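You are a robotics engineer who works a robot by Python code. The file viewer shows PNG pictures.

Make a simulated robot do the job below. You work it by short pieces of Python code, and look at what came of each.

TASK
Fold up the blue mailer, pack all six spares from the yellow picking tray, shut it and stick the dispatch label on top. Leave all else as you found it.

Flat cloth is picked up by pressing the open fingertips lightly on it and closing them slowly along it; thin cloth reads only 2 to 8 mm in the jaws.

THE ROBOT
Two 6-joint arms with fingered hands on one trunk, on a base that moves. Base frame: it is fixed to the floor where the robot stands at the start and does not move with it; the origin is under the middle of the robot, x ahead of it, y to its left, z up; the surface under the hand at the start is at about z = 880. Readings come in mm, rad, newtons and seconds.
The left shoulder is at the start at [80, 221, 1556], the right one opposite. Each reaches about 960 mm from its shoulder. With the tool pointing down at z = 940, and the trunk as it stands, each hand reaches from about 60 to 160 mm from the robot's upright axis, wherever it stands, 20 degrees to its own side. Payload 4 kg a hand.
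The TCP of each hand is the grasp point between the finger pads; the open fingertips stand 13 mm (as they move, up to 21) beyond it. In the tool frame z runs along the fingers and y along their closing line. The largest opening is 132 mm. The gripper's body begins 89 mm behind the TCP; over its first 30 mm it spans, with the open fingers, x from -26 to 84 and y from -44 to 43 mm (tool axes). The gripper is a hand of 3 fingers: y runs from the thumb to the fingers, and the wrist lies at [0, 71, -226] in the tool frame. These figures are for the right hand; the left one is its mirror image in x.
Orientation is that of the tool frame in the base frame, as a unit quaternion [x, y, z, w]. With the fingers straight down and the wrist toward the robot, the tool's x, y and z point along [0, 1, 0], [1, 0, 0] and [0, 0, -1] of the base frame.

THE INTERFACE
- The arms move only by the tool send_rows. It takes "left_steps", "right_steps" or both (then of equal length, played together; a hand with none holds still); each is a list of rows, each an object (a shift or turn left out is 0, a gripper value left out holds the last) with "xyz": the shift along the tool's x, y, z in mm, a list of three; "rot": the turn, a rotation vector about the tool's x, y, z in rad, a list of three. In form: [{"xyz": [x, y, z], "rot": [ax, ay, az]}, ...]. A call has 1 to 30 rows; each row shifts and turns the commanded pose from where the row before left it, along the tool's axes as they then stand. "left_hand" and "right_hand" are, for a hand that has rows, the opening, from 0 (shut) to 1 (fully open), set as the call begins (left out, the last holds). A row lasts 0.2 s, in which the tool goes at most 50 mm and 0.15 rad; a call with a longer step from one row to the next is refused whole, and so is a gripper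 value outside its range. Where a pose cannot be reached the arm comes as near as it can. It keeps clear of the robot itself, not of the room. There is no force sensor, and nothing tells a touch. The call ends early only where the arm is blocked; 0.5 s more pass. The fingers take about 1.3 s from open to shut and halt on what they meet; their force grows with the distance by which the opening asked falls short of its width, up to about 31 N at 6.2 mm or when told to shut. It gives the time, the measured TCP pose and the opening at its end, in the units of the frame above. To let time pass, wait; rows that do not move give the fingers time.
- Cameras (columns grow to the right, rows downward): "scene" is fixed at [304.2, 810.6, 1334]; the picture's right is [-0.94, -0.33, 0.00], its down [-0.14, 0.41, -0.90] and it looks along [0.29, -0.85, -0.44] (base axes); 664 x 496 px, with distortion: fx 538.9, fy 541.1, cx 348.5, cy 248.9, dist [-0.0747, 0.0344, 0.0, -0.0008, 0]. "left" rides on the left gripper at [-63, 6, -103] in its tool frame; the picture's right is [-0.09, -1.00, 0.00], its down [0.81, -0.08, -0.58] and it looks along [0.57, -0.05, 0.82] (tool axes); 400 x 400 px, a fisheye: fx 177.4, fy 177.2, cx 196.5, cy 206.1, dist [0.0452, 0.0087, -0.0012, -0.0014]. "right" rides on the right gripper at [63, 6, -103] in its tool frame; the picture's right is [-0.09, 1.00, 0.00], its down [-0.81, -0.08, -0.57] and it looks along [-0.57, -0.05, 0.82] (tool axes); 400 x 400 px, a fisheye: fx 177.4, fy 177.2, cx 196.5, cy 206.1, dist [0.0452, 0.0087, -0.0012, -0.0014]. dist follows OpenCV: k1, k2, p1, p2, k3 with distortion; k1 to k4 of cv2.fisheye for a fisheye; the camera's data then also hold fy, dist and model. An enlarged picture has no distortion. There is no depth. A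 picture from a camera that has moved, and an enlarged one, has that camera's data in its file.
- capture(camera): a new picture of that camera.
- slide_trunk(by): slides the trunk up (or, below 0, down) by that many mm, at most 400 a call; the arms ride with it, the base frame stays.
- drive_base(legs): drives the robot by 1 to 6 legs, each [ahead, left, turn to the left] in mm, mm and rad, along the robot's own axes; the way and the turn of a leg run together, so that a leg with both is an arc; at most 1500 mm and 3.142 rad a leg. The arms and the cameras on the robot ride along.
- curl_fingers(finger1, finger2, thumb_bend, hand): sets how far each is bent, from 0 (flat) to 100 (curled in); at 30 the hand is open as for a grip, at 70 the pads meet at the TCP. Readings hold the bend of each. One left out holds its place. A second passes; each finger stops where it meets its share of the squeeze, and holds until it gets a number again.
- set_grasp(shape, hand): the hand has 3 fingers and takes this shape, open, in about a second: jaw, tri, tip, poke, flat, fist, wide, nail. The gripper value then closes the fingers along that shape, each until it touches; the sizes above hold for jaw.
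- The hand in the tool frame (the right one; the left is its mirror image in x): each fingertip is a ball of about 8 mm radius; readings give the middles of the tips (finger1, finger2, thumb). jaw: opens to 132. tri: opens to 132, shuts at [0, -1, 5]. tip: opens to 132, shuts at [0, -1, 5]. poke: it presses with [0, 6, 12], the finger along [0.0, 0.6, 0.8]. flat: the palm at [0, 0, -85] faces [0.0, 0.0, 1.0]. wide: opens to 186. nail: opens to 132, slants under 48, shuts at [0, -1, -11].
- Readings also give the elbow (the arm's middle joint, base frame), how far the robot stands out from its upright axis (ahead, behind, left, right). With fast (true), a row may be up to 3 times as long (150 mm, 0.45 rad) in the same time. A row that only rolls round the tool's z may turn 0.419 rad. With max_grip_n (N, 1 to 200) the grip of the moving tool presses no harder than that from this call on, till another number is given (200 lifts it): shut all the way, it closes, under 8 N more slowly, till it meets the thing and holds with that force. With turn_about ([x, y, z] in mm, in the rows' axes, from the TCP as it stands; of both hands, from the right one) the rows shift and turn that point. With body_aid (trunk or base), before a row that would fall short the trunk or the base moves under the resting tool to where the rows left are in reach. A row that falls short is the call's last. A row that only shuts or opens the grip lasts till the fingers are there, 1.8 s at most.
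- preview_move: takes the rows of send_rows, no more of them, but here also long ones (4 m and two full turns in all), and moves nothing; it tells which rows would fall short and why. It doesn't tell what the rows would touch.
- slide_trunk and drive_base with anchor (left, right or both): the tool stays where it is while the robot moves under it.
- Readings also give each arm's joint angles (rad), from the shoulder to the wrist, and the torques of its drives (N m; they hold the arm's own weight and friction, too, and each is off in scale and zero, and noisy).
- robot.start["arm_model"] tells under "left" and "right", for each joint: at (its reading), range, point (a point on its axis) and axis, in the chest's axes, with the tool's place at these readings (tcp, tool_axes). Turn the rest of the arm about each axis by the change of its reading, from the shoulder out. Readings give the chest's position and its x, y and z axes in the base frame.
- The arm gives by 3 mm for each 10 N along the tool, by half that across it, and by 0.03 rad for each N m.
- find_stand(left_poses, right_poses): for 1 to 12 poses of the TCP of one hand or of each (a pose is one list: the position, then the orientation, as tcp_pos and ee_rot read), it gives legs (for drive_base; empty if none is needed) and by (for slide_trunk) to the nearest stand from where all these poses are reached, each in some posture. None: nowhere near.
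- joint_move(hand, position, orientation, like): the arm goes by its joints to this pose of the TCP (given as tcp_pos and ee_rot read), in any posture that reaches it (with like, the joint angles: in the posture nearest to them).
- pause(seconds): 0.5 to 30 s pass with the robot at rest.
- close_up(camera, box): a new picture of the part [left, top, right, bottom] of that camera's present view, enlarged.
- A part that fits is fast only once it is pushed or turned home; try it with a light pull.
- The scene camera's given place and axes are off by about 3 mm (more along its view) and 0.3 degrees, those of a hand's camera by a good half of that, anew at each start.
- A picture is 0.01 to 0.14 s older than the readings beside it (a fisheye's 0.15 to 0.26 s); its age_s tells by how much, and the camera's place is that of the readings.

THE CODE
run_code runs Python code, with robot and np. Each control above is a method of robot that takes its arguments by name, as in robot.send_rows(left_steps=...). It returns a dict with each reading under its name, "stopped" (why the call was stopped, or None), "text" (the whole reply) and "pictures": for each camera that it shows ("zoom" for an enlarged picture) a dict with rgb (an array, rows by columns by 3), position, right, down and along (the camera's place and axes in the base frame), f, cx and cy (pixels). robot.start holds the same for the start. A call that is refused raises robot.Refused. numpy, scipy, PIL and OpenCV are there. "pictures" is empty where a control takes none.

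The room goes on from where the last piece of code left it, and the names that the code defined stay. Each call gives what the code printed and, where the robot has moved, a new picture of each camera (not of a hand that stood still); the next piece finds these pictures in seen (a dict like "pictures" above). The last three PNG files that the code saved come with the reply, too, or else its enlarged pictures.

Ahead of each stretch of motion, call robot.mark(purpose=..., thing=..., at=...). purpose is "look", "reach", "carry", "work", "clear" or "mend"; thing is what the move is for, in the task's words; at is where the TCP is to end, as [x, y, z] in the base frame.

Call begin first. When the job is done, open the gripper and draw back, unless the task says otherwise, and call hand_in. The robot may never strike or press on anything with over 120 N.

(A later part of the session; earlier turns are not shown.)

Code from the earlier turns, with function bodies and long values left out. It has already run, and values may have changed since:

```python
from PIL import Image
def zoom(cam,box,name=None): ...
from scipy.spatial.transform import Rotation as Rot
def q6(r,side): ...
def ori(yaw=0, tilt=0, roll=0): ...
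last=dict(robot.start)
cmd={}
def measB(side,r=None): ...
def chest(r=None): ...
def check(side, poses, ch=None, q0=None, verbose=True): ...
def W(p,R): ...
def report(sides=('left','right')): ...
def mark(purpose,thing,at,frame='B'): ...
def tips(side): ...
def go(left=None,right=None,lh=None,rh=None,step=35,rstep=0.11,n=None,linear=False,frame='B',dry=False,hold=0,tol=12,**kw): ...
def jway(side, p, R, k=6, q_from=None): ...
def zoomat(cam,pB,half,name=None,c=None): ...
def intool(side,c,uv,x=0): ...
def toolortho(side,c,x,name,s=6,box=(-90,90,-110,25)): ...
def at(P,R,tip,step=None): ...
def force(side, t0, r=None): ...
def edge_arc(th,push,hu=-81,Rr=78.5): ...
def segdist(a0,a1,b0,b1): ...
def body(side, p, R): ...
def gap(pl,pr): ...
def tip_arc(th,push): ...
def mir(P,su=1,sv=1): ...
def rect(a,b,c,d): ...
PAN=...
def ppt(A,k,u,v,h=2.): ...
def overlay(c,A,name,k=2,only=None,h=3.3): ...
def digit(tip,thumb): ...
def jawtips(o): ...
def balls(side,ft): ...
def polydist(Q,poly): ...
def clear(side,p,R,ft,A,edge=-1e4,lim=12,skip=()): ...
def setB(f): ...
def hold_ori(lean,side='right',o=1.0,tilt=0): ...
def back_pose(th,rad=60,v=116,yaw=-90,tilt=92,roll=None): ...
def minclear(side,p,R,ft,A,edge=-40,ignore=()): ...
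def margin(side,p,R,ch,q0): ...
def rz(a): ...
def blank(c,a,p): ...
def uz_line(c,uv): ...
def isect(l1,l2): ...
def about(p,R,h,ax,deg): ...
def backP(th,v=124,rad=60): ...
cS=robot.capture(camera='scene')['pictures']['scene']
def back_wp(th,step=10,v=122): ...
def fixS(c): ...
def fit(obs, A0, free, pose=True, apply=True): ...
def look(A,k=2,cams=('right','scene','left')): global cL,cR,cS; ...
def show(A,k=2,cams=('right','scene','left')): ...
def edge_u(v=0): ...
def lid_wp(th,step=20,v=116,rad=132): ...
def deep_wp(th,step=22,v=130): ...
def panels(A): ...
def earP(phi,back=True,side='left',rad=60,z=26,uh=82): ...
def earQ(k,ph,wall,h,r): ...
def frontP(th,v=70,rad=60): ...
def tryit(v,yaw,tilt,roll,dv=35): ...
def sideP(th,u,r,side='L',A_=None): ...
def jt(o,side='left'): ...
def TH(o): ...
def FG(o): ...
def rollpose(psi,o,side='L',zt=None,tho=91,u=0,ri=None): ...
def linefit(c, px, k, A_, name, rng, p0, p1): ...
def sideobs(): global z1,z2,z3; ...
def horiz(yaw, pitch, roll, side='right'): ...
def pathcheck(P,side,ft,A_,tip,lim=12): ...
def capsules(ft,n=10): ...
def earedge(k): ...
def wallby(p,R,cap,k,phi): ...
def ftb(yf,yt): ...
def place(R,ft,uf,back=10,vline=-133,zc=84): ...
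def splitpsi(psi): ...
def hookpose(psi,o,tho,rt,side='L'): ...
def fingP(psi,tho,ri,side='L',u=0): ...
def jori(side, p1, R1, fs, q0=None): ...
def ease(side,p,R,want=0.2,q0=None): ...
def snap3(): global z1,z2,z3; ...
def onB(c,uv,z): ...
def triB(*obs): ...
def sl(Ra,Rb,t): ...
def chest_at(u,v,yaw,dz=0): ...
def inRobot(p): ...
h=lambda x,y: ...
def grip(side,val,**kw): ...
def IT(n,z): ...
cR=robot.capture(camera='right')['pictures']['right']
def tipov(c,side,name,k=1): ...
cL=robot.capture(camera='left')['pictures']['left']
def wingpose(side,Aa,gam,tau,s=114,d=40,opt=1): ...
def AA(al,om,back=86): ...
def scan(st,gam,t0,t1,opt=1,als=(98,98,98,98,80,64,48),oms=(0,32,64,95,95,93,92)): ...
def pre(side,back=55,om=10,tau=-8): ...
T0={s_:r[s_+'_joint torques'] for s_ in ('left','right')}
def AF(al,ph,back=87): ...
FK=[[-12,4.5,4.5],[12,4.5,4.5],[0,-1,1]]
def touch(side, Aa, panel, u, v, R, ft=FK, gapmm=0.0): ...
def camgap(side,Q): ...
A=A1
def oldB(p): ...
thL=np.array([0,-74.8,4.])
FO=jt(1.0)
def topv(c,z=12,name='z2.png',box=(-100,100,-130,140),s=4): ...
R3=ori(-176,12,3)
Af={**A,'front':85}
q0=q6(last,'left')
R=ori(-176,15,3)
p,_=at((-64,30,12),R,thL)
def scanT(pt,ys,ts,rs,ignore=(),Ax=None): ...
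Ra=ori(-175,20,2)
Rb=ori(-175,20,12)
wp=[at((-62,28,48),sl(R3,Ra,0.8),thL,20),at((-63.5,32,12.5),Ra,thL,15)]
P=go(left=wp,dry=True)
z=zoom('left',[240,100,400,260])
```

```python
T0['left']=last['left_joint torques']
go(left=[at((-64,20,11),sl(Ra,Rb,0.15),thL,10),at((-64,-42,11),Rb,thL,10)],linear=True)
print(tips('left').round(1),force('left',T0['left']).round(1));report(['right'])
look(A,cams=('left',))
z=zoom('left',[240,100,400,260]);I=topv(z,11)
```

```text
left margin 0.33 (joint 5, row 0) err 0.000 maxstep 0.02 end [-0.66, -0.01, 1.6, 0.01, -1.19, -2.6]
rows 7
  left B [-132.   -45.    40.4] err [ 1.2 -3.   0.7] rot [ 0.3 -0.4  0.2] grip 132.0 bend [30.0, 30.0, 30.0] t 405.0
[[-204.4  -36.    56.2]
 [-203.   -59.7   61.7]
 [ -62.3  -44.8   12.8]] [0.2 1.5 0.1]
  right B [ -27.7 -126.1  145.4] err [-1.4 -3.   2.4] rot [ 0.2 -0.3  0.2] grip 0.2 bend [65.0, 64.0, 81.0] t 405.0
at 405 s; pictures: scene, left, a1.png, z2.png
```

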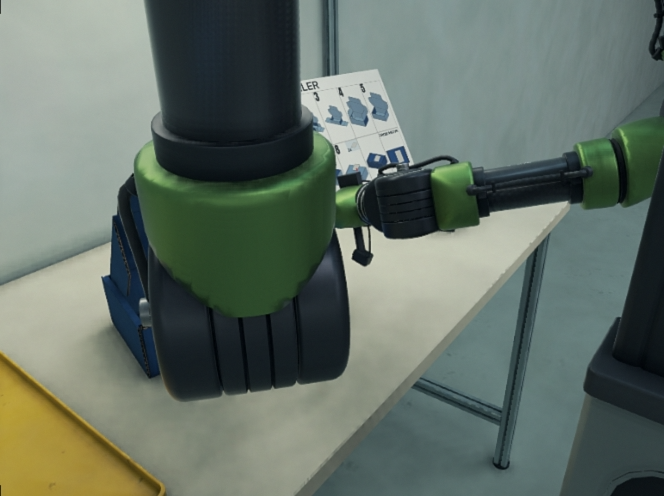

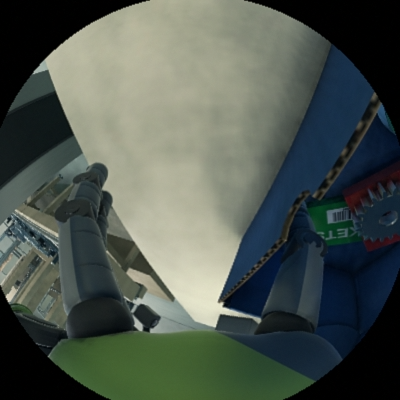

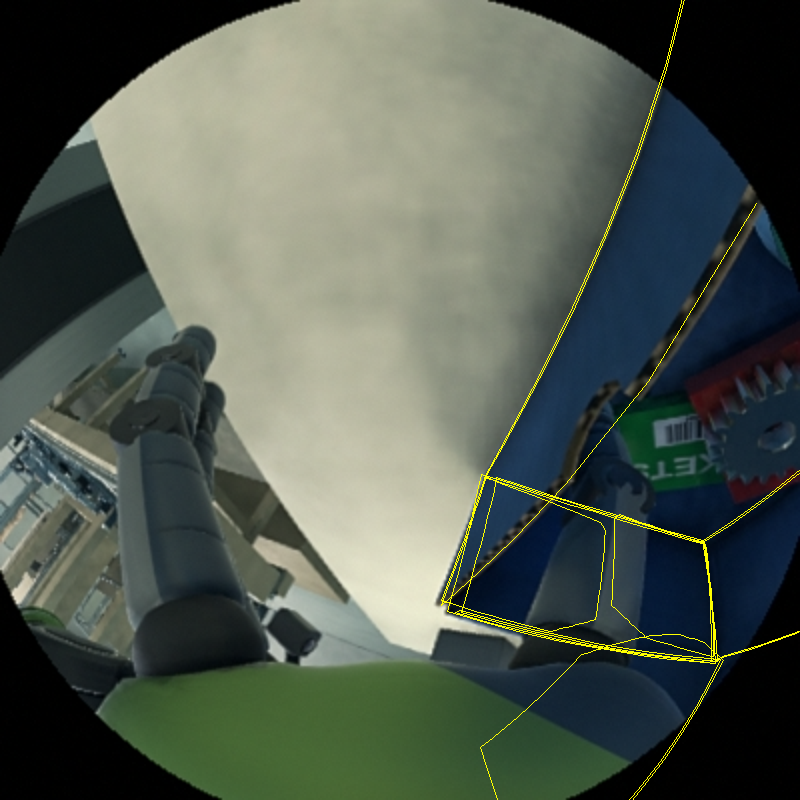

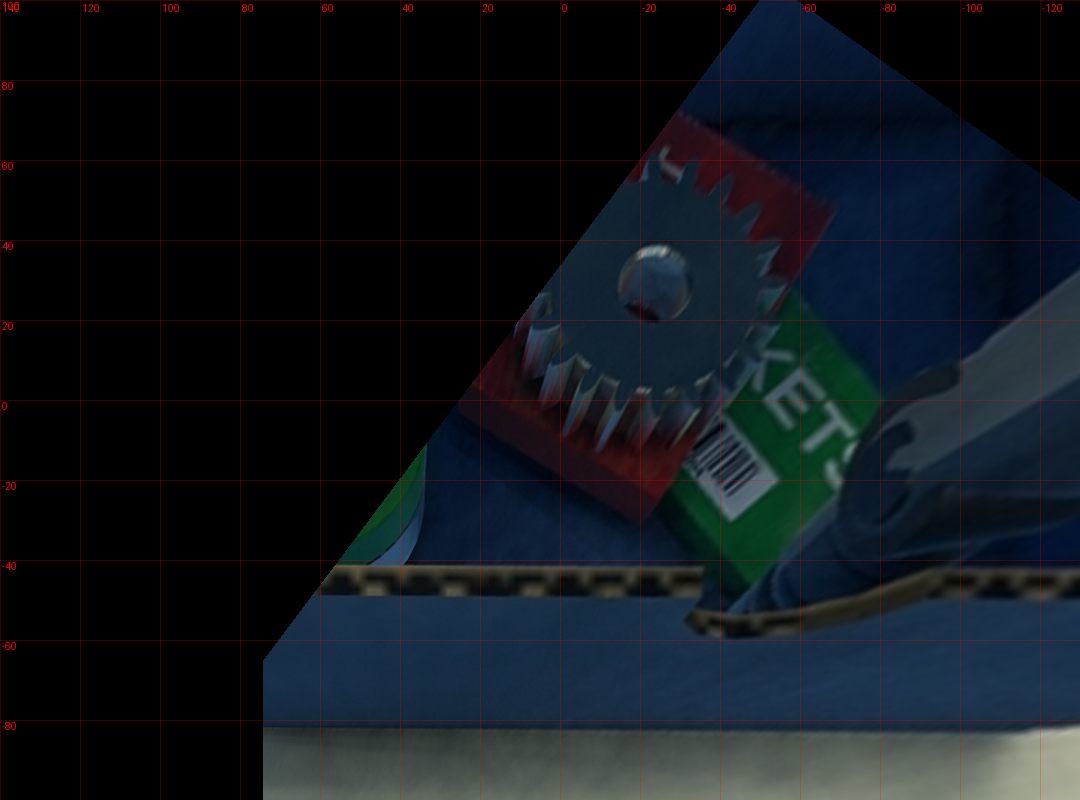

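```python
pR,RR=measB('right');ftR=np.array(last['right_fingertips'])
print(pR.round(1),RR.round(2).tolist(),ftR.tolist())
for ph in (40,50,55,60,65,70,75,80):
    print(ph,clear('right',pR,RR,ftR,AF(51.4,ph,92),lim=25,skip=[k for k in PAN if k!='flap']))
def scanK(al,ph,r,ys,ts,rs,back=90,other=None,v=0):
    out=[];Ax=AF(al,ph,back)
    for y in ys:
      for t in ts:
        for ro in rs:
            R=ori(y,t,ro);p=touch('left',Ax,'flap',317+r,v,R)
            d=minclear('left',p,R,FK,Ax,edge=-1e4,ignore=('f12','f22','th2'))
            m,q=margin('left',p,R,chest(),qK)
            if m<0.1: continue
            out.append((round(float(d),1),y,t,ro,round(float(m),2),int(camgap('left',[q])[0]),gap(W(p,R),other or cmd['right'])[0]))
    out=[o for o in out if o[5]>120 and o[6]>10]
    out.sort(key=lambda o:-min(o[0],8)-10*min(o[4],0.4));print((al,ph,r),out[:8])
qK=np.array([-0.43,-0.01,2.24,0.05,-1.7,-1.91])
for st in [(52,0,62),(52,25,62),(52,55,62),(44,80,60)]:
    scanK(*st,(-170,-150,-130,-110,-90,-70),(0,15,30,45),(-15,0,15,30))
```

```text
[ -27.7 -126.1  145.4] [[-0.34, -0.43, 0.84], [-0.0, 0.89, 0.45], [-0.94, 0.15, -0.3]] [[12.0, 15.5, 8.2], [-12.4, 14.8, 8.8], [-0.7, 6.0, -3.5]]
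40 
50 f20-flap:17 f21-flap:18
55 f20-flap:12 f21-flap:13
60 f20-flap:7 f21-flap:8 f22-flap:23
65 f20-flap:2 f21-flap:2 f22-flap:20 f10-flap:24 f11-flap:24
70 f20-flap:-3 f21-flap:-2 f22-flap:17 f10-flap:19 f11-flap:19
75 f20-flap:-6 f21-flap:-5 f22-flap:13 f10-flap:14 f11-flap:15
80 f21-flap:-8 f20-flap:-5 f10-flap:10 f22-flap:10 f11-flap:11
(52, 0, 62) [(7.4, -90, 45, 30, 0.42, 246, 128), (7.4, -110, 45, 30, 0.39, 265, 130), (7.6, -130, 45, 30, 0.32, 284, 127), (8.2, -150, 45, 30, 0.24, 300, 118), (6.3, -130, 30, 30, 0.39, 273, 125), (6.3, -110, 30, 30, 0.37, 260, 123), (6.3, -150, 30, 30, 0.35, 287, 128), (8.9, -170, 30, 15, 0.17, 307, 116)]
(52, 25, 62) [(8.3, -170, 0, 15, 0.44, 262, 100), (8.1, -150, 0, 15, 0.45, 263, 95), (9.8, -150, 15, 30, 0.46, 258, 107), (9.8, -130, 15, 30, 0.4, 248, 103), (11.9, -130, 30, 30, 0.43, 261, 111), (11.9, -110, 30, 30, 0.41, 247, 108), (13.1, -110, 45, 30, 0.43, 253, 115), (10.0, -90, 45, 30, 0.4, 232, 114)]
(52, 55, 62) [(15.0, -170, 0, 15, 0.46, 249, 81), (13.8, -170, 0, 30, 0.43, 231, 88), (14.7, -150, 0, 15, 0.47, 251, 75), (16.4, -150, 15, 30, 0.48, 245, 88), (12.4, -150, 30, 30, 0.46, 267, 92), (13.3, -130, 0, 30, 0.4, 224, 74), (16.3, -130, 15, 30, 0.43, 234, 83), (12.6, -130, 30, 30, 0.51, 249, 91)]
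(44, 80, 60) [(8.7, -170, 0, -15, 0.42, 265, 73), (8.8, -170, 0, 30, 0.44, 217, 70), (11.1, -150, 0, 0, 0.45, 254, 70), (9.4, -150, 0, 15, 0.52, 225, 75), (10.4, -150, 0, 30, 0.48, 207, 61), (14.8, -130, 0, 15, 0.47, 232, 64), (13.2, -130, 0, 30, 0.5, 210, 53), (16.9, -110, 0, 30, 0.44, 211, 53)]
at 405 s; pictures: none, as the robot has not moved
```

```python
qR=q6(last,'right');print(qR.round(2))
def scanR(al,s,v,ys,ts,rs):
    out=[];Ax=AF(al,90,90)
    for y in ys:
      for t in ts:
        for ro in rs:
            R=ori(y,t,ro);p=touch('right',Ax,'lid',160+s,v,R)
            d=minclear('right',p,R,FK,Ax,edge=-1e4,ignore=('f12','f22','th2'))
            m,q=margin('right',p,R,chest(),qR)
            if m<0.1: continue
            out.append((round(float(d),1),y,t,ro,round(float(m),2),int(np.degrees(Rot.from_matrix(R@RR.T).magnitude()))))
    out=[o for o in out if o[0]>4 and o[4]>0.25]
    out.sort(key=lambda o:o[5]);print((al,s,v),out[:10])
for st in [(45,85,-70),(25,85,-70),(0,120,-50)]:
    scanR(*st,(50,70,90,110,130),(15,30,45,60),(-45,-30,-15,0,15,30))
```

```text
[-0.5 -0.6  1.9 -1.3 -0.9 -0. ]
(45, 85, -70) [(4.1, 90, 30, -30, 0.57, 40), (4.4, 90, 45, -30, 0.62, 43), (4.3, 90, 60, -30, 0.73, 51), (4.4, 110, 45, -30, 0.72, 53), (9.3, 90, 30, -15, 0.3, 55), (5.0, 110, 15, -15, 0.31, 56), (9.9, 90, 45, -15, 0.45, 57), (7.6, 110, 30, -15, 0.39, 59), (4.9, 90, 60, -15, 0.56, 63), (5.8, 110, 60, -30, 0.69, 63)]
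(25, 85, -70) [(5.9, 90, 30, -45, 0.6, 25), (5.0, 90, 15, -45, 0.55, 27), (7.5, 70, 30, -45, 0.53, 30), (6.3, 90, 45, -45, 0.63, 30), (5.1, 110, 30, -45, 0.61, 33), (10.9, 90, 30, -30, 0.6, 40), (9.4, 90, 15, -30, 0.37, 41), (6.2, 90, 60, -45, 0.74, 41), (7.7, 110, 15, -30, 0.62, 41), (9.5, 70, 30, -30, 0.4, 43)]
(0, 120, -50) [(13.9, 90, 30, -45, 0.65, 25), (8.4, 70, 45, -45, 0.68, 27), (12.0, 90, 15, -45, 0.48, 27), (11.9, 110, 15, -45, 0.65, 27), (13.9, 70, 30, -45, 0.48, 30), (8.7, 90, 45, -45, 0.67, 30), (13.8, 110, 30, -45, 0.64, 33), (8.1, 50, 45, -45, 0.49, 36), (11.9, 130, 15, -45, 0.64, 38), (13.3, 90, 30, -30, 0.63, 40)]
at 405 s; pictures: none, as the robot has not moved
```

```python
Rp=ori(90,40,-18)
for st in [(42,85,58),(36,102,56),(25,104,50),(19,100,42)]:
    pr=touch('right',AF(st[0],90,90),'lid',160+85,-70,Rp)
    scanK(*st,(-130,-110,-90,-70,-50),(0,15,30,45,60),(0,15,30,45),other=W(pr,Rp))
```

```text
(42, 85, 58) [(13.3, -130, 0, 15, 0.49, 231, 88), (11.6, -130, 0, 30, 0.5, 194, 108), (12.6, -130, 0, 45, 0.5, 173, 92), (17.2, -110, 0, 30, 0.46, 211, 90), (17.4, -110, 0, 45, 0.56, 192, 86), (11.2, -110, 15, 30, 0.5, 201, 103), (10.4, -110, 15, 45, 0.5, 178, 91), (16.5, -90, 15, 45, 0.54, 193, 83)]
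(36, 102, 56) [(8.0, -130, 0, 30, 0.59, 197, 100), (16.3, -110, 0, 30, 0.52, 213, 91), (16.9, -110, 0, 45, 0.66, 184, 97), (10.1, -110, 15, 15, 0.4, 240, 77), (10.5, -110, 15, 30, 0.59, 203, 94), (9.6, -110, 15, 45, 0.6, 170, 100), (14.6, -90, 15, 30, 0.45, 213, 86), (16.8, -90, 15, 45, 0.65, 187, 92)]
(25, 104, 50) [(14.5, -110, 0, 30, 0.57, 211, 90), (16.4, -110, 0, 45, 0.74, 185, 95), (9.3, -110, 15, 30, 0.66, 200, 91), (9.7, -110, 15, 45, 0.68, 169, 98), (11.8, -90, 15, 30, 0.5, 211, 83), (14.9, -90, 15, 45, 0.7, 187, 90), (9.0, -90, 30, 15, 0.46, 228, 80), (12.9, -90, 30, 30, 0.65, 194, 87)]
(19, 100, 42) [(14.1, -110, 0, 30, 0.58, 209, 89), (12.4, -110, 0, 45, 0.76, 184, 94), (9.1, -110, 15, 30, 0.67, 198, 91), (11.3, -90, 15, 30, 0.52, 209, 83), (11.4, -90, 15, 45, 0.71, 186, 89), (8.3, -90, 30, 15, 0.48, 225, 79), (9.8, -70, 30, 30, 0.55, 199, 79), (11.6, -70, 30, 45, 0.69, 185, 85)]
at 405 s; pictures: none, as the robot has not moved
```

```python
Rc=ori(-170,16,12)
wp=[at((-64,-38,22),Rb,thL,15),at((-64,-22,60),ori(-174,17,12),thL),at((-74,-12,112),Rc,thL)]
P=go(left=wp,dry=True);pathcheck(P,'left',FO,Af,thL,lim=10)
mark('clear','GASKETS carton',wp[-1][0])
go(left=wp)
look(A,cams=('left',))
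z=zoom('left',[240,110,400,270]);I=topv(z,11)
```

```text
left margin 0.39 (joint 5, row 0) err 0.000 maxstep 0.12 end [-0.64, -0.1, 1.97, -0.06, -1.42, -2.52]
rows 4 every row is in reach
left fingertips at the last pose, as now bent (base frame): [[541.0, 325.0, 1028.0], [531.0, 304.0, 1034.0], [665.0, 252.0, 994.0]]
0 [-64. -37.  23.] th0-front:4 th1-front:4 th2-front:7 33
1 [-64. -24.  53.] th1-front:7 th2-front:8 51
2 [-67. -16.  83.] th2-front:9 67
3 [-74. -12. 112.]  69
left margin 0.39 (joint 5, row 0) err 0.000 maxstep 0.12 end [-0.64, -0.1, 1.97, -0.06, -1.42, -2.52]
rows 4
  left B [-145.8  -21.5  136.6] err [-1.2 -2.3  0.7] rot [0.1 0.  0.1] grip 131.4 bend [30.0, 30.0, 30.0] t 406.4
at 406 s; pictures: scene, left, a1.png, z2.png
```

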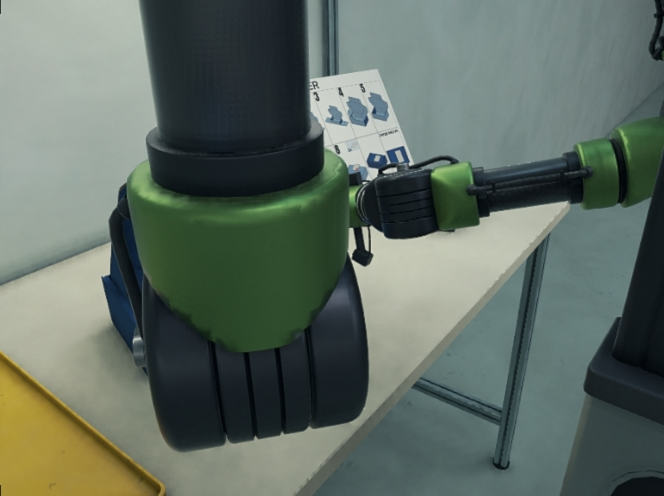

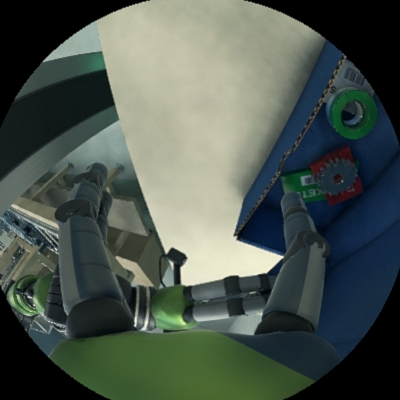

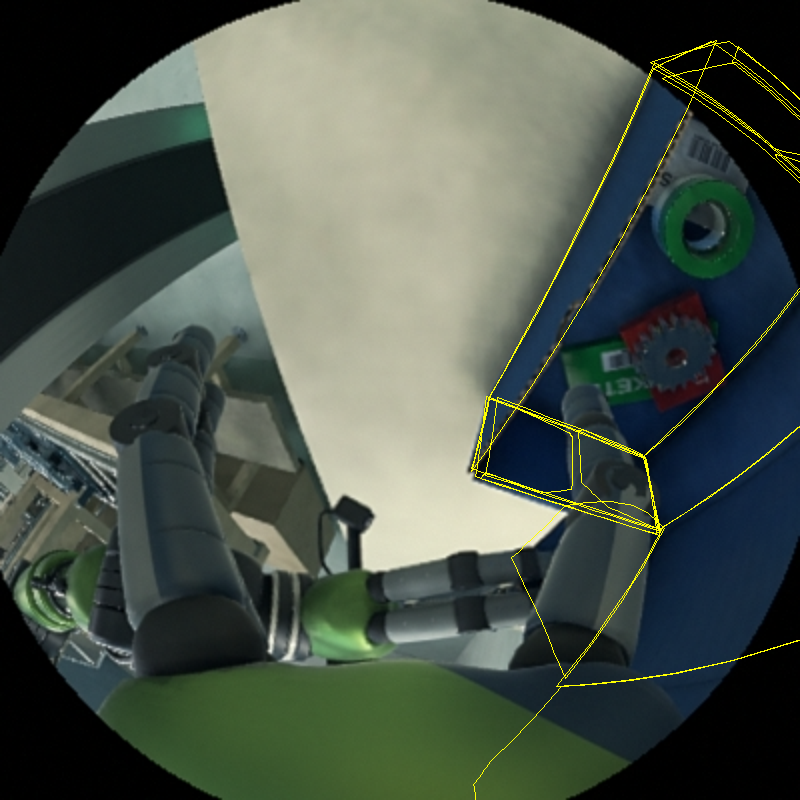

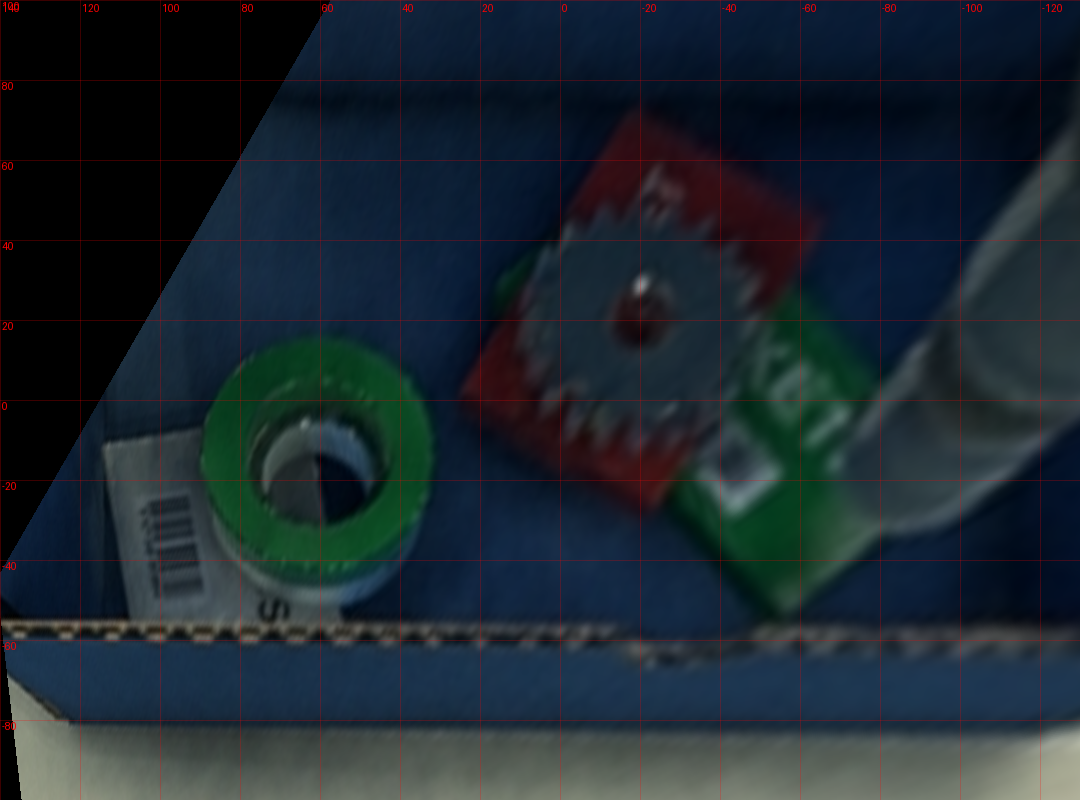

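```python
RS0=ori(-122,30,30);RS2=ori(-108,16,31);RS=ori(-105,12,32)
def fl(al,ph,r,R,back=92,g=0,v=0,step=None):
    x=(touch('left',AF(al,ph,back),'flap',317+r,v,R,gapmm=g),R)
    return x+((step,) if step else ())
wpA=[(np.array([-148,-14,200.]),sl(Rc,RS0,0.35)),(np.array([-118,-5,272.]),sl(Rc,RS0,0.75)),(np.array([-72,0,288.]),RS0,25),fl(51.4,0,62,RS0,g=8,step=15)]
P=go(left=wpA,dry=True);pathcheck(P,'left',FK,Af,np.zeros(3),lim=20)
Q=check('left',P['left']);print(camgap('left',Q))
wpB=[fl(51.4,ph,62,sl(RS0,RS2,ph/57),step=14) for ph in (0,14,28,42,57)]
for w,ph in zip(wpB,(0,14,28,42,57)): print(ph,w[0].round(),clear('left',w[0],w[1],FK,AF(51.4,ph,92),lim=12))
```

```text
left margin 0.27 (joint 2, row 5) err 0.000 maxstep 0.09 end [-0.39, 0.1, 2.07, 0.04, -1.63, -1.92]
rows 11 every row is in reach
left fingertips at the last pose, as now bent (base frame): [[640.0, 232.0, 1172.0], [648.0, 213.0, 1185.0], [777.0, 246.0, 1116.0]]
0 [-147.  -16.  160.] palm-flap:19 74
1 [-148.  -14.  184.]  81
2 [-147.  -14.  208.]  90
3 [-141.  -12.  235.]  94
4 [-128.   -8.  260.]  105
5 [-113.   -4.  275.]  119
6 [-88.  -1. 285.]  135
7 [-67.   0. 288.]  139
8 [-50.   1. 286.] f12-flap:11 th2-flap:18 139
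9 [-36.   1. 281.] f12-flap:8 136
10 [-26.   0. 270.] f12-flap:8 f11-flap:12 127
left margin 0.27 (joint 2, row 5) err 0.000 maxstep 0.09 end [-0.39, 0.1, 2.07, 0.04, -1.63, -1.92]
[229. 226. 226. 230. 236. 242. 251. 257. 263. 268. 269.]
0 [-32.   0. 265.] f12-flap:0 f11-flap:6
14 [-45.   1. 256.] f12-flap:1 f11-flap:9
28 [-56.   1. 245.] f12-flap:1 f11-flap:12 th2-flap:12
42 [-63.   2. 232.] f12-flap:0 th2-flap:10
57 [-67.   3. 216.] f12-flap:0 th2-flap:7 f22-flap:11
at 406 s; pictures: scene
```

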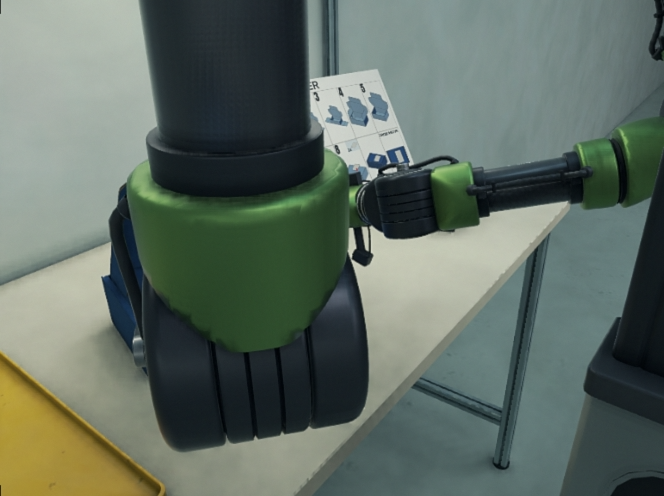

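```python
wpB=[fl(51.4,ph,60,sl(RS0,RS2,ph/55),step=13) for ph in (0,14,28,42,55)]
mark('work','blue mailer: fold the tuck flap',wpB[-1][0])
go(left=wpA[:3]+[fl(51.4,0,62,RS0,g=8,step=20)]+wpB,lh=0.0)
report(['right'])
A['flap']=55
look(A)
```

```text
left margin 0.27 (joint 2, row 5) err 0.000 maxstep 0.11 end [-0.65, -0.12, 2.16, -0.47, -1.55, -1.46]
rows 16
  left B [-65.4   1.8 219.4] err [-0.7 -0.9  0.9] rot [ 0.  -0.4  0.1] grip 26.5 bend [56.0, 60.0, 66.0] t 410.2
  right B [ -26.9 -125.4  144.4] err [-0.5 -2.4  1.4] rot [ 0.5 -0.2 -0.8] grip 0.2 bend [63.0, 64.0, 83.0] t 410.2
at 410 s; pictures: scene, left, a1.png, a2.png, a3.png
```

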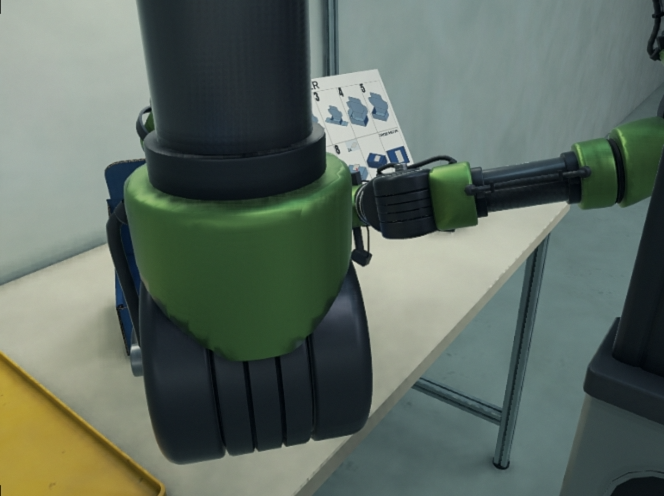

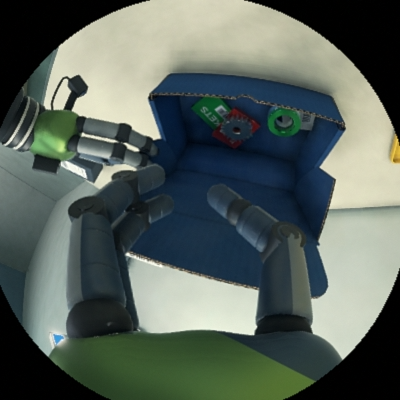

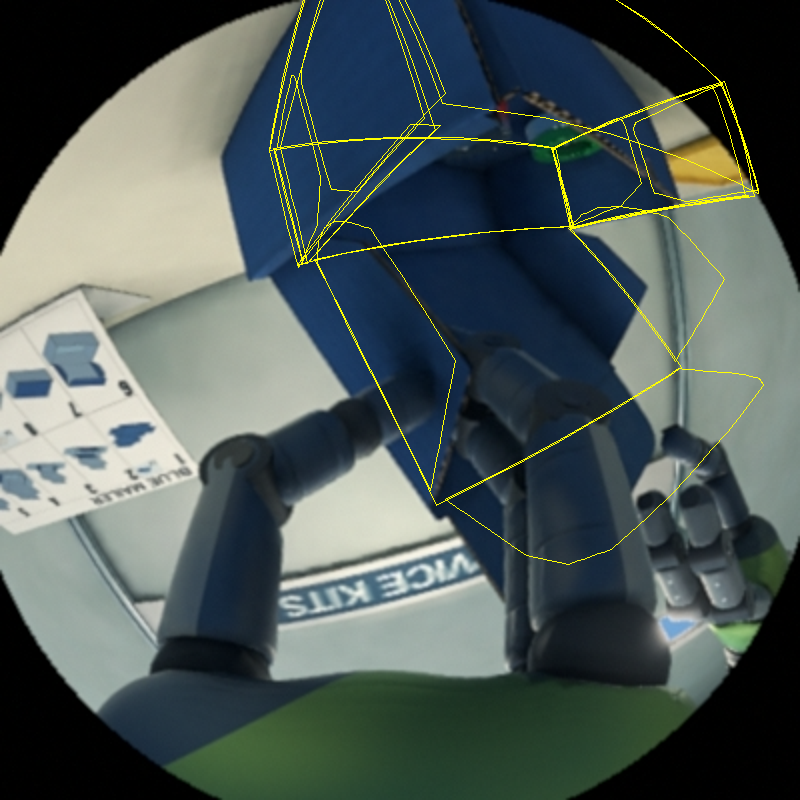

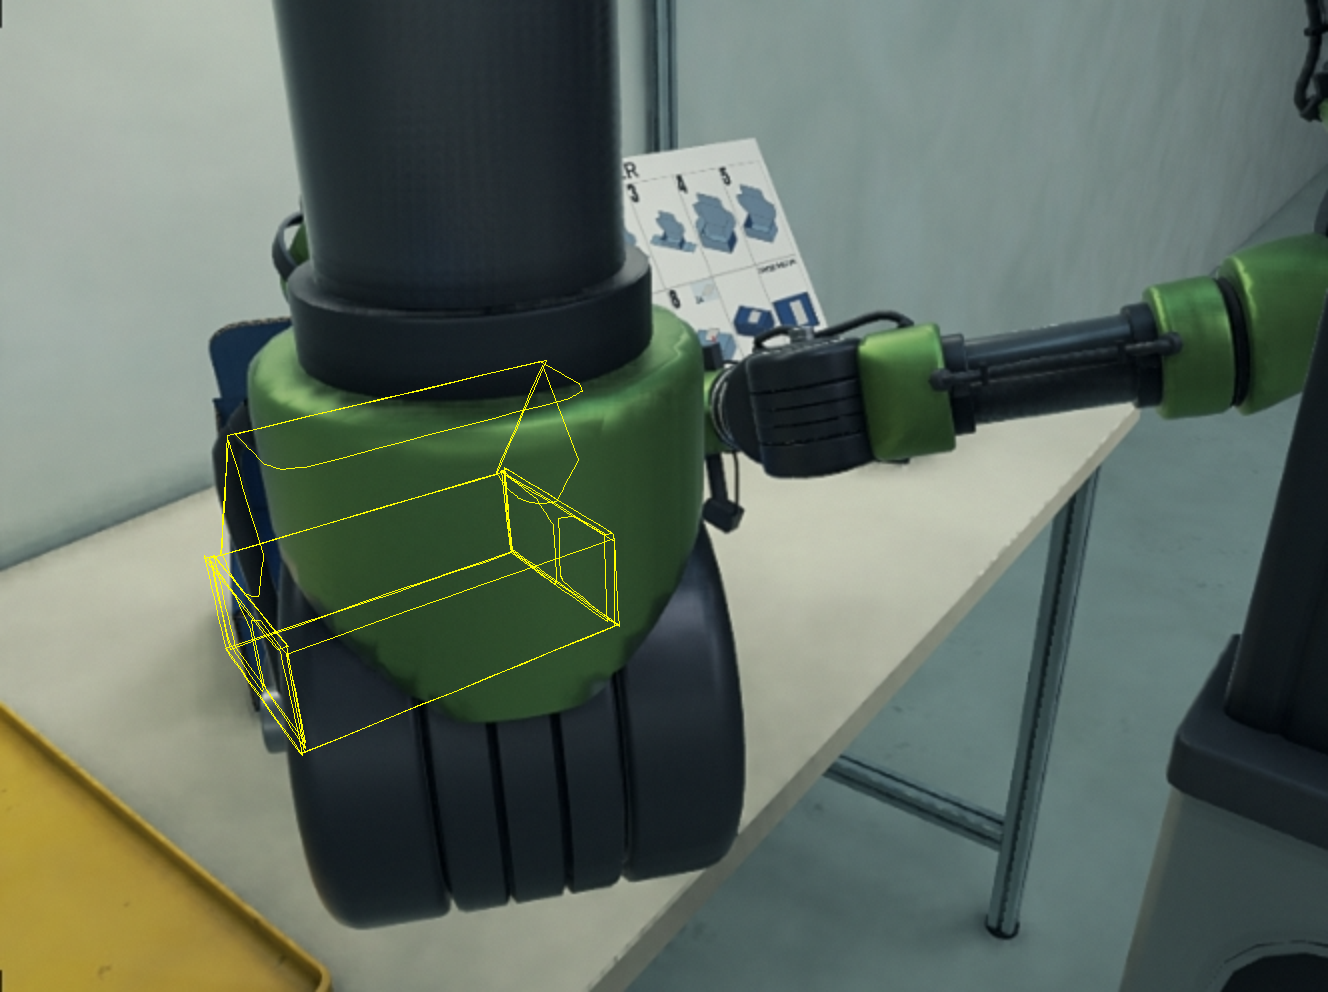

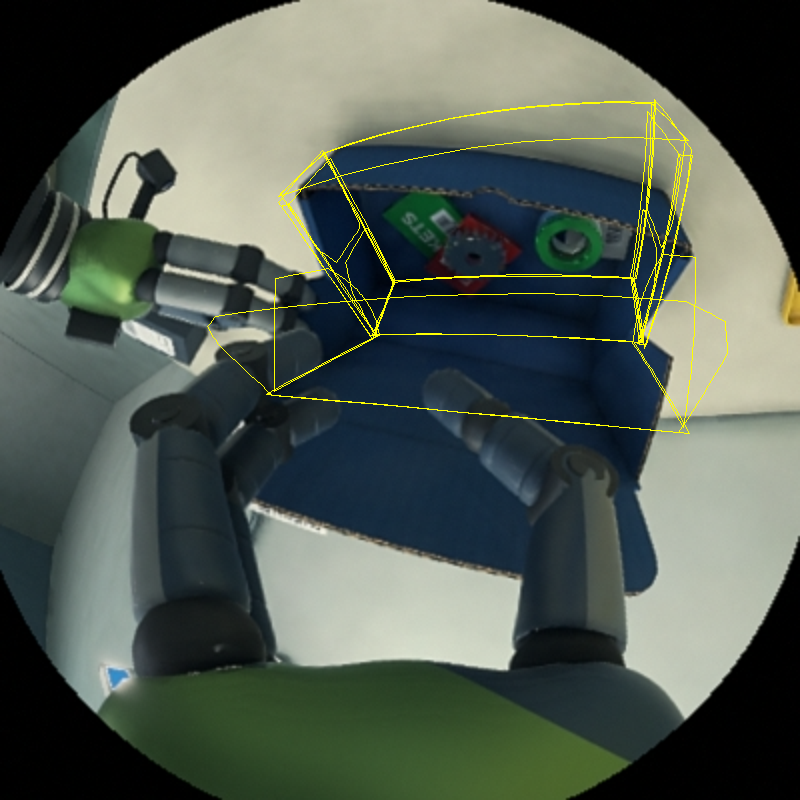

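```python
print(last['text'])
z=zoom('left',[270,110,370,310],'z1.png')
z=zoom('right',[110,60,270,220],'z2.png')
z=zoom('right',[230,70,350,240],'z3.png')
```

```text
time: 410.2
left_tcp_pos: [680.8, 260.7, 1099.4]
left_ee_rot: [0.847, -0.44, 0.186, 0.234]
left_grip_width: 26.5
left_shape: jaw
left_bend: [56.0, 60.0, 66.0]
left_fingertips: [[-12.3, 31.1, 5.9], [12.4, 24.4, 5.2], [-0.3, -16.5, 4.0]]
left_joint angles: [-0.665, -0.127, 0.0, 2.176, -0.48, -1.55, -1.452]
left_joint torques: [-2.59, 7.79, -2.67, 8.4, -0.11, 0.34, 0.38]
left_elbow: [420.0, 618.9, 1180.3]
right_tcp_pos: [645.1, 132.7, 1024.4]
right_ee_rot: [0.1, 0.801, 0.023, 0.59]
right_grip_width: 0.2
right_shape: jaw
right_bend: [63.0, 64.0, 83.0]
right_fingertips: [[12.6, 18.1, 7.9], [-12.4, 14.8, 8.8], [0.2, 6.1, -5.0]]
right_joint angles: [-0.499, -0.562, 0.0, 1.906, -1.316, -0.956, -0.037]
right_joint torques: [-1.11, -4.06, -1.86, 8.3, -0.23, 0.08, -0.46]
right_elbow: [121.2, 165.2, 1218.2]
left joints allow a turn about the tool's z of: [1.222, -0.698]
trunk travel left (down, up): [-808.0, 32.0]
robot x, y, heading: [280.7, 427.5, -0.327]
stands out: [470.0, 290.0, 321.0, 373.0]
chest position: [281.6, 427.3, 1555.2]
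chest axes: [[0.947, -0.3214, -0.0007], [0.3214, 0.947, 0.0003], [0.0006, -0.0005, 1.0]]
at 411 s; pictures: z1.png, z2.png, z3.png
```

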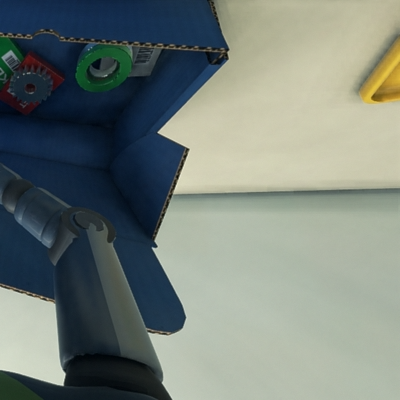

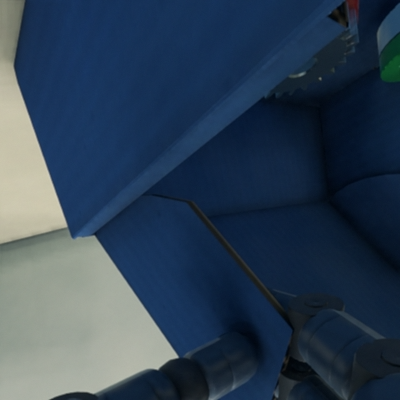

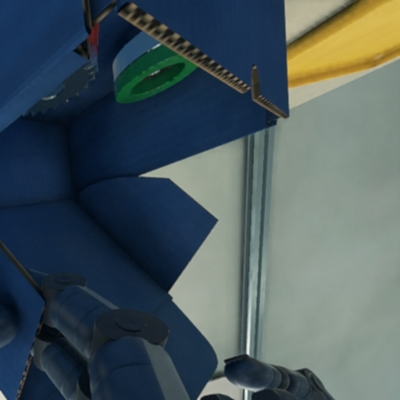

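```python
r=robot.capture(camera='left');print([k for k in r.keys()]);print(r['text'][:600])
look(A)
for c,n in ((cR,'a1.png'),(cS,'a2.png'),(cL,'a3.png')):
    im=(np.clip((c['rgb']/255.)**0.6,0,1)*255).astype(np.uint8)
    Image.fromarray(im).resize((im.shape[1]*3,im.shape[0]*3) if n!='a2.png' else (im.shape[1]*2,im.shape[0]*2),Image.BICUBIC).save(n)
```

```text
['stopped', 'text', 'taken', 'pictures']
taken
at 411 s; pictures: a1.png, a2.png, a3.png
```

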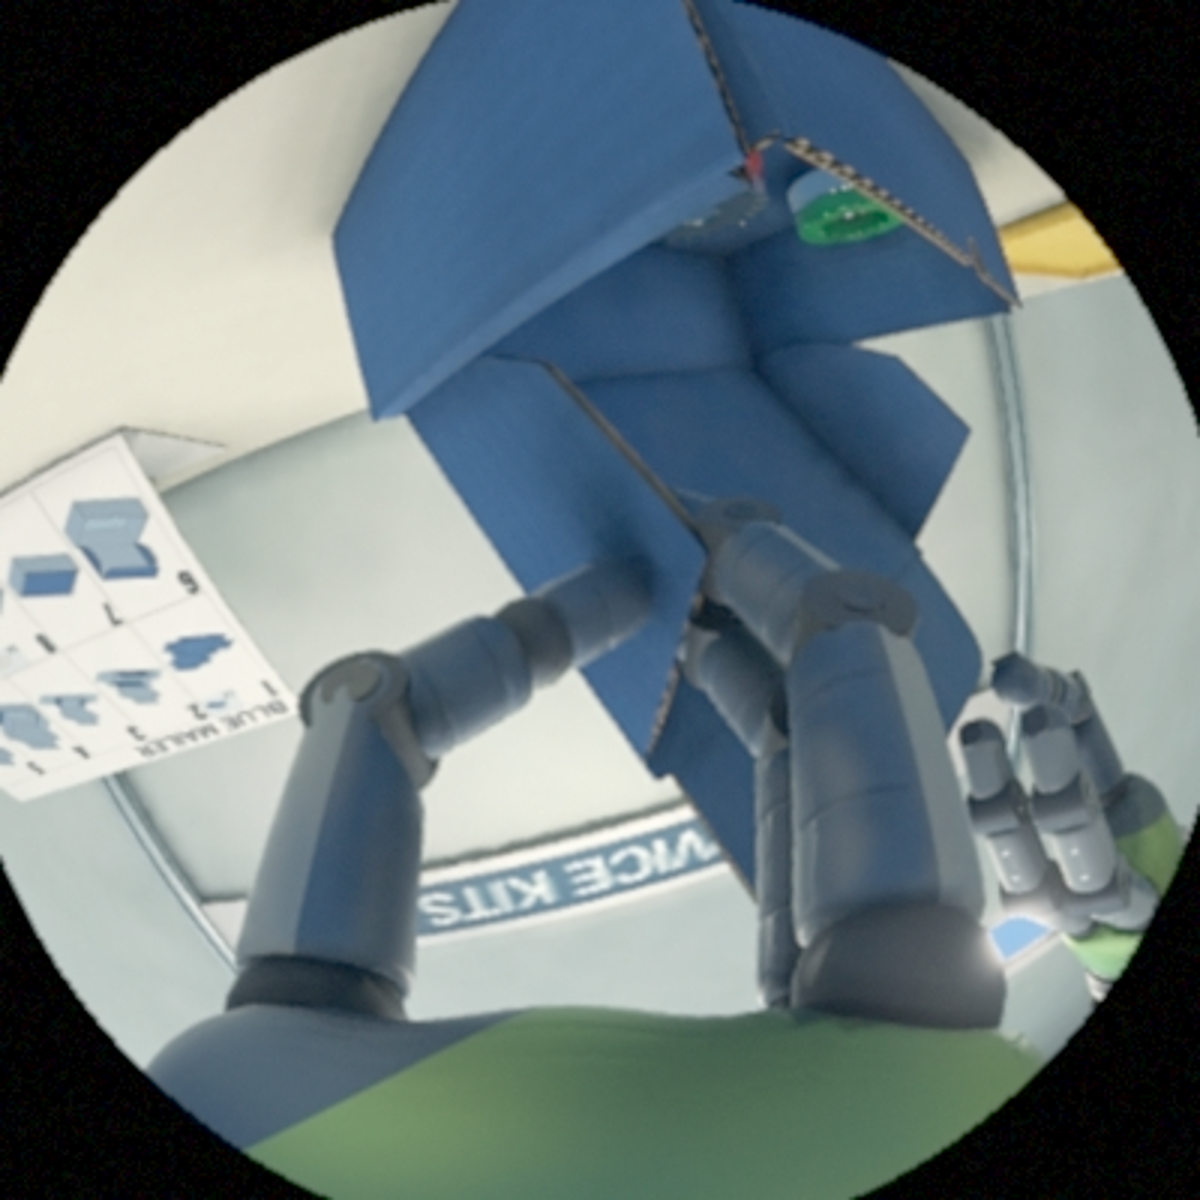

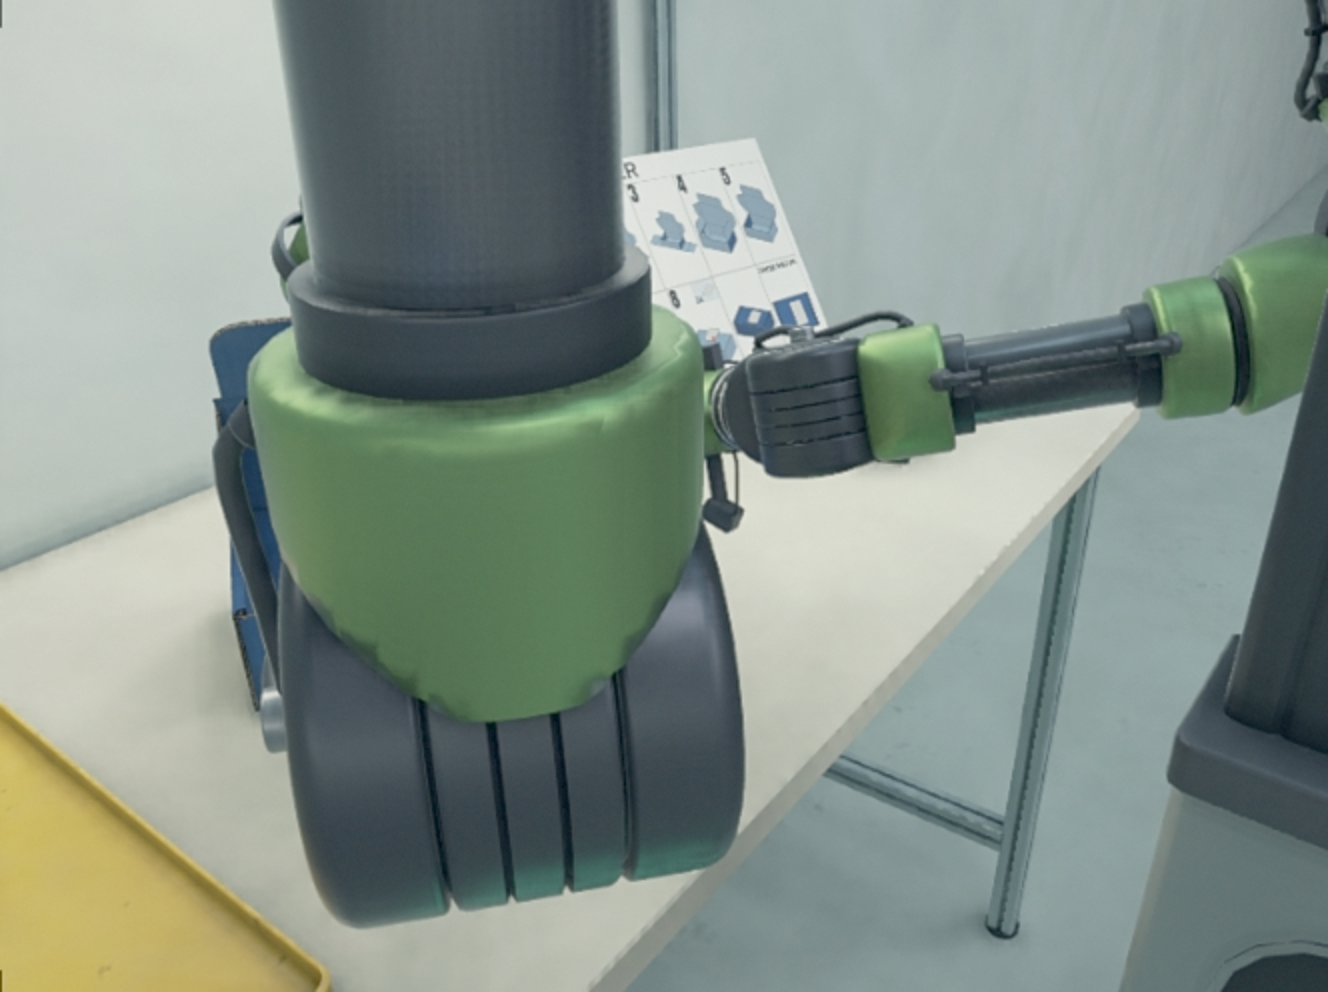

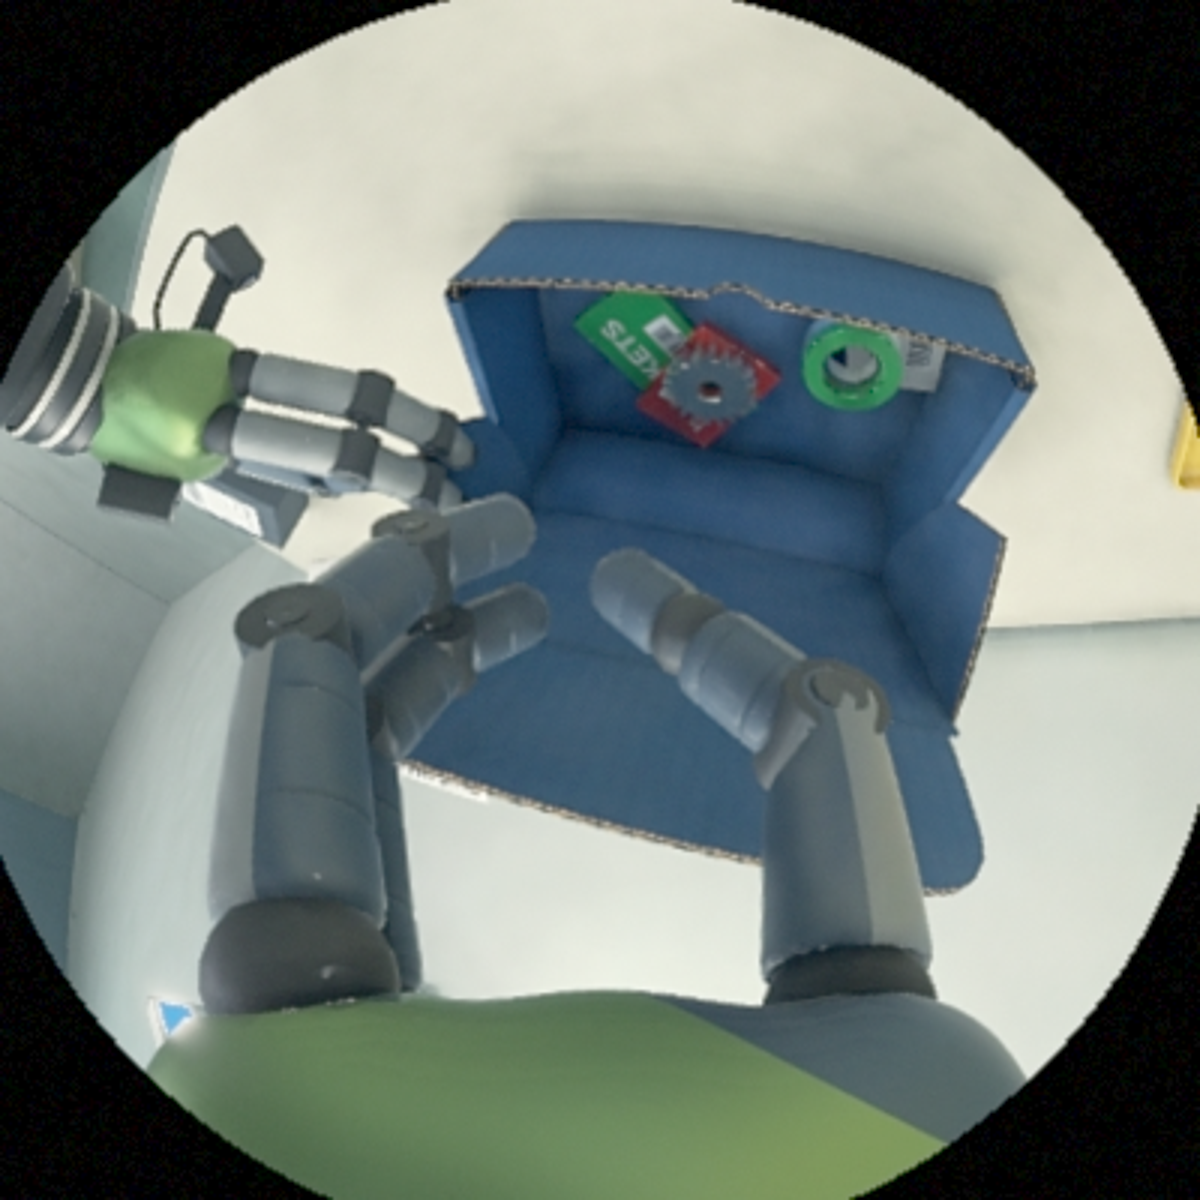

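```python
for k in ['base','front','back','lid','oL','sL','iL','oR']: print(k,np.round(PAN[k][0]).tolist())
obs=[(cL,3,(1005,540),'wL',287,186,1.5),(cL,3,(958,503),'wL',227,186,1.5),(cL,3,(957,735),'lid',317,117,1.5),
(cR,3,(968,430),'wL',287,186,1.5),(cR,3,(897,356),'wL',227,186,1.5),(cR,3,(918,548),'lid',317,117,1.5),(cR,3,(548,363),'wR',227,-186,1.5),(cR,3,(658,777),'lid',317,-117,1.5)]
print(triB((cL,(np.array((1005,540))+.5)/3-.5),(cR,(np.array((968,430))+.5)/3-.5)))
print(triB((cL,(np.array((1035,375))+.5)/3-.5),(cR,(np.array((1020,303))+.5)/3-.5)))
print(triB((cL,(np.array((450,283))+.5)/3-.5),(cR,(np.array((745,160))+.5)/3-.5)))
print(triB((cL,(np.array((957,735))+.5)/3-.5),(cR,(np.array((918,548))+.5)/3-.5)))
print(triB((cL,(np.array((885,572))+.5)/3-.5),(cR,(np.array((755,368))+.5)/3-.5)))
print(triB((cL,(np.array((885,485))+.5)/3-.5),(cR,(np.array((727,258))+.5)/3-.5)))
```

```text
base [[-81, -126], [81, -126], [81, 126], [-81, 126]]
front [[-160, -123], [-81, -123], [-81, 123], [-160, 123]]
back [[81, -123], [160, -123], [160, 123], [81, 123]]
lid [[160, -115], [317, -115], [317, 115], [160, 115]]
oL [[-83, 126], [83, 126], [83, 206], [-83, 206]]
sL [[-79, 206], [79, 206], [79, 213], [-79, 213]]
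iL [[-78, 213], [78, 213], [75, 290], [-75, 290]]
oR [[-83, -126], [83, -126], [83, -206], [-83, -206]]
(array([ 16.5, 121.5, 138.5]), [1.2, 1.2])
(array([-17.3, 137.8,  76.4]), [3.0, 3.0])
(array([ -83. , -106.6,   77.7]), [1.0, 1.0])
(array([ 51.5, 109.6, 205.6]), [1.6, 1.6])
(array([138.6,  84. ,  79.4]), [0.5, 0.5])
(array([141.6,  85.4,   2.2]), [0.9, 0.9])
at 411 s; pictures: none, as the robot has not moved
```

```python
obs+=[(cL,3,(512,222),'base',-82,-126,0),(cL,3,(995,288),'base',-82,126,0),(cR,3,(333,237),'oR',83,-127,0),(cR,3,(373,418),'oR',83,-206,0),
(cL,3,(885,572),'back',160,115,3),(cR,3,(755,368),'back',160,115,3),(cL,3,(535,505),'back',160,-115,3),(cL,3,(450,283),'front',-160,-123,1.5),(cL,3,(1035,375),'front',-160,123,1.5),(cR,3,(1020,303),'front',-160,123,1.5),
(cL,3,(962,890),'flap',389,92,1.5),(cL,3,(983,860),'flap',372,110,1.5)]
A1=fit(obs,{**A,'flap':0,'base':0,'lid':30},['back','lid','flap','front','wL','wR','base'],apply=False)
```

```text
pose [ 33.5  -7.4 -15.9] {'back': 92.7, 'lid': 33.6, 'beL': 90, 'wL': 88.0, 'front': 84.2, 'feL': 90, 'oL': 90, 'sL': 90, 'iL': 90, 'feR': 90, 'beR': 90, 'oR': 90, 'sR': 90, 'iR': 90, 'wR': 85.3, 'pivot': -83, 'base': -0.2, 'flap': -1.0, 'roll': 0} res [1.9 3.6 0.5 3.4 0.2 2.9 0.2 2.4 2.9 0.9 3.9 4.6 2.2 1.  1.5 2.1 1.7 5.4 6.3 4.5]
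at 411 s; pictures: none, as the robot has not moved
```

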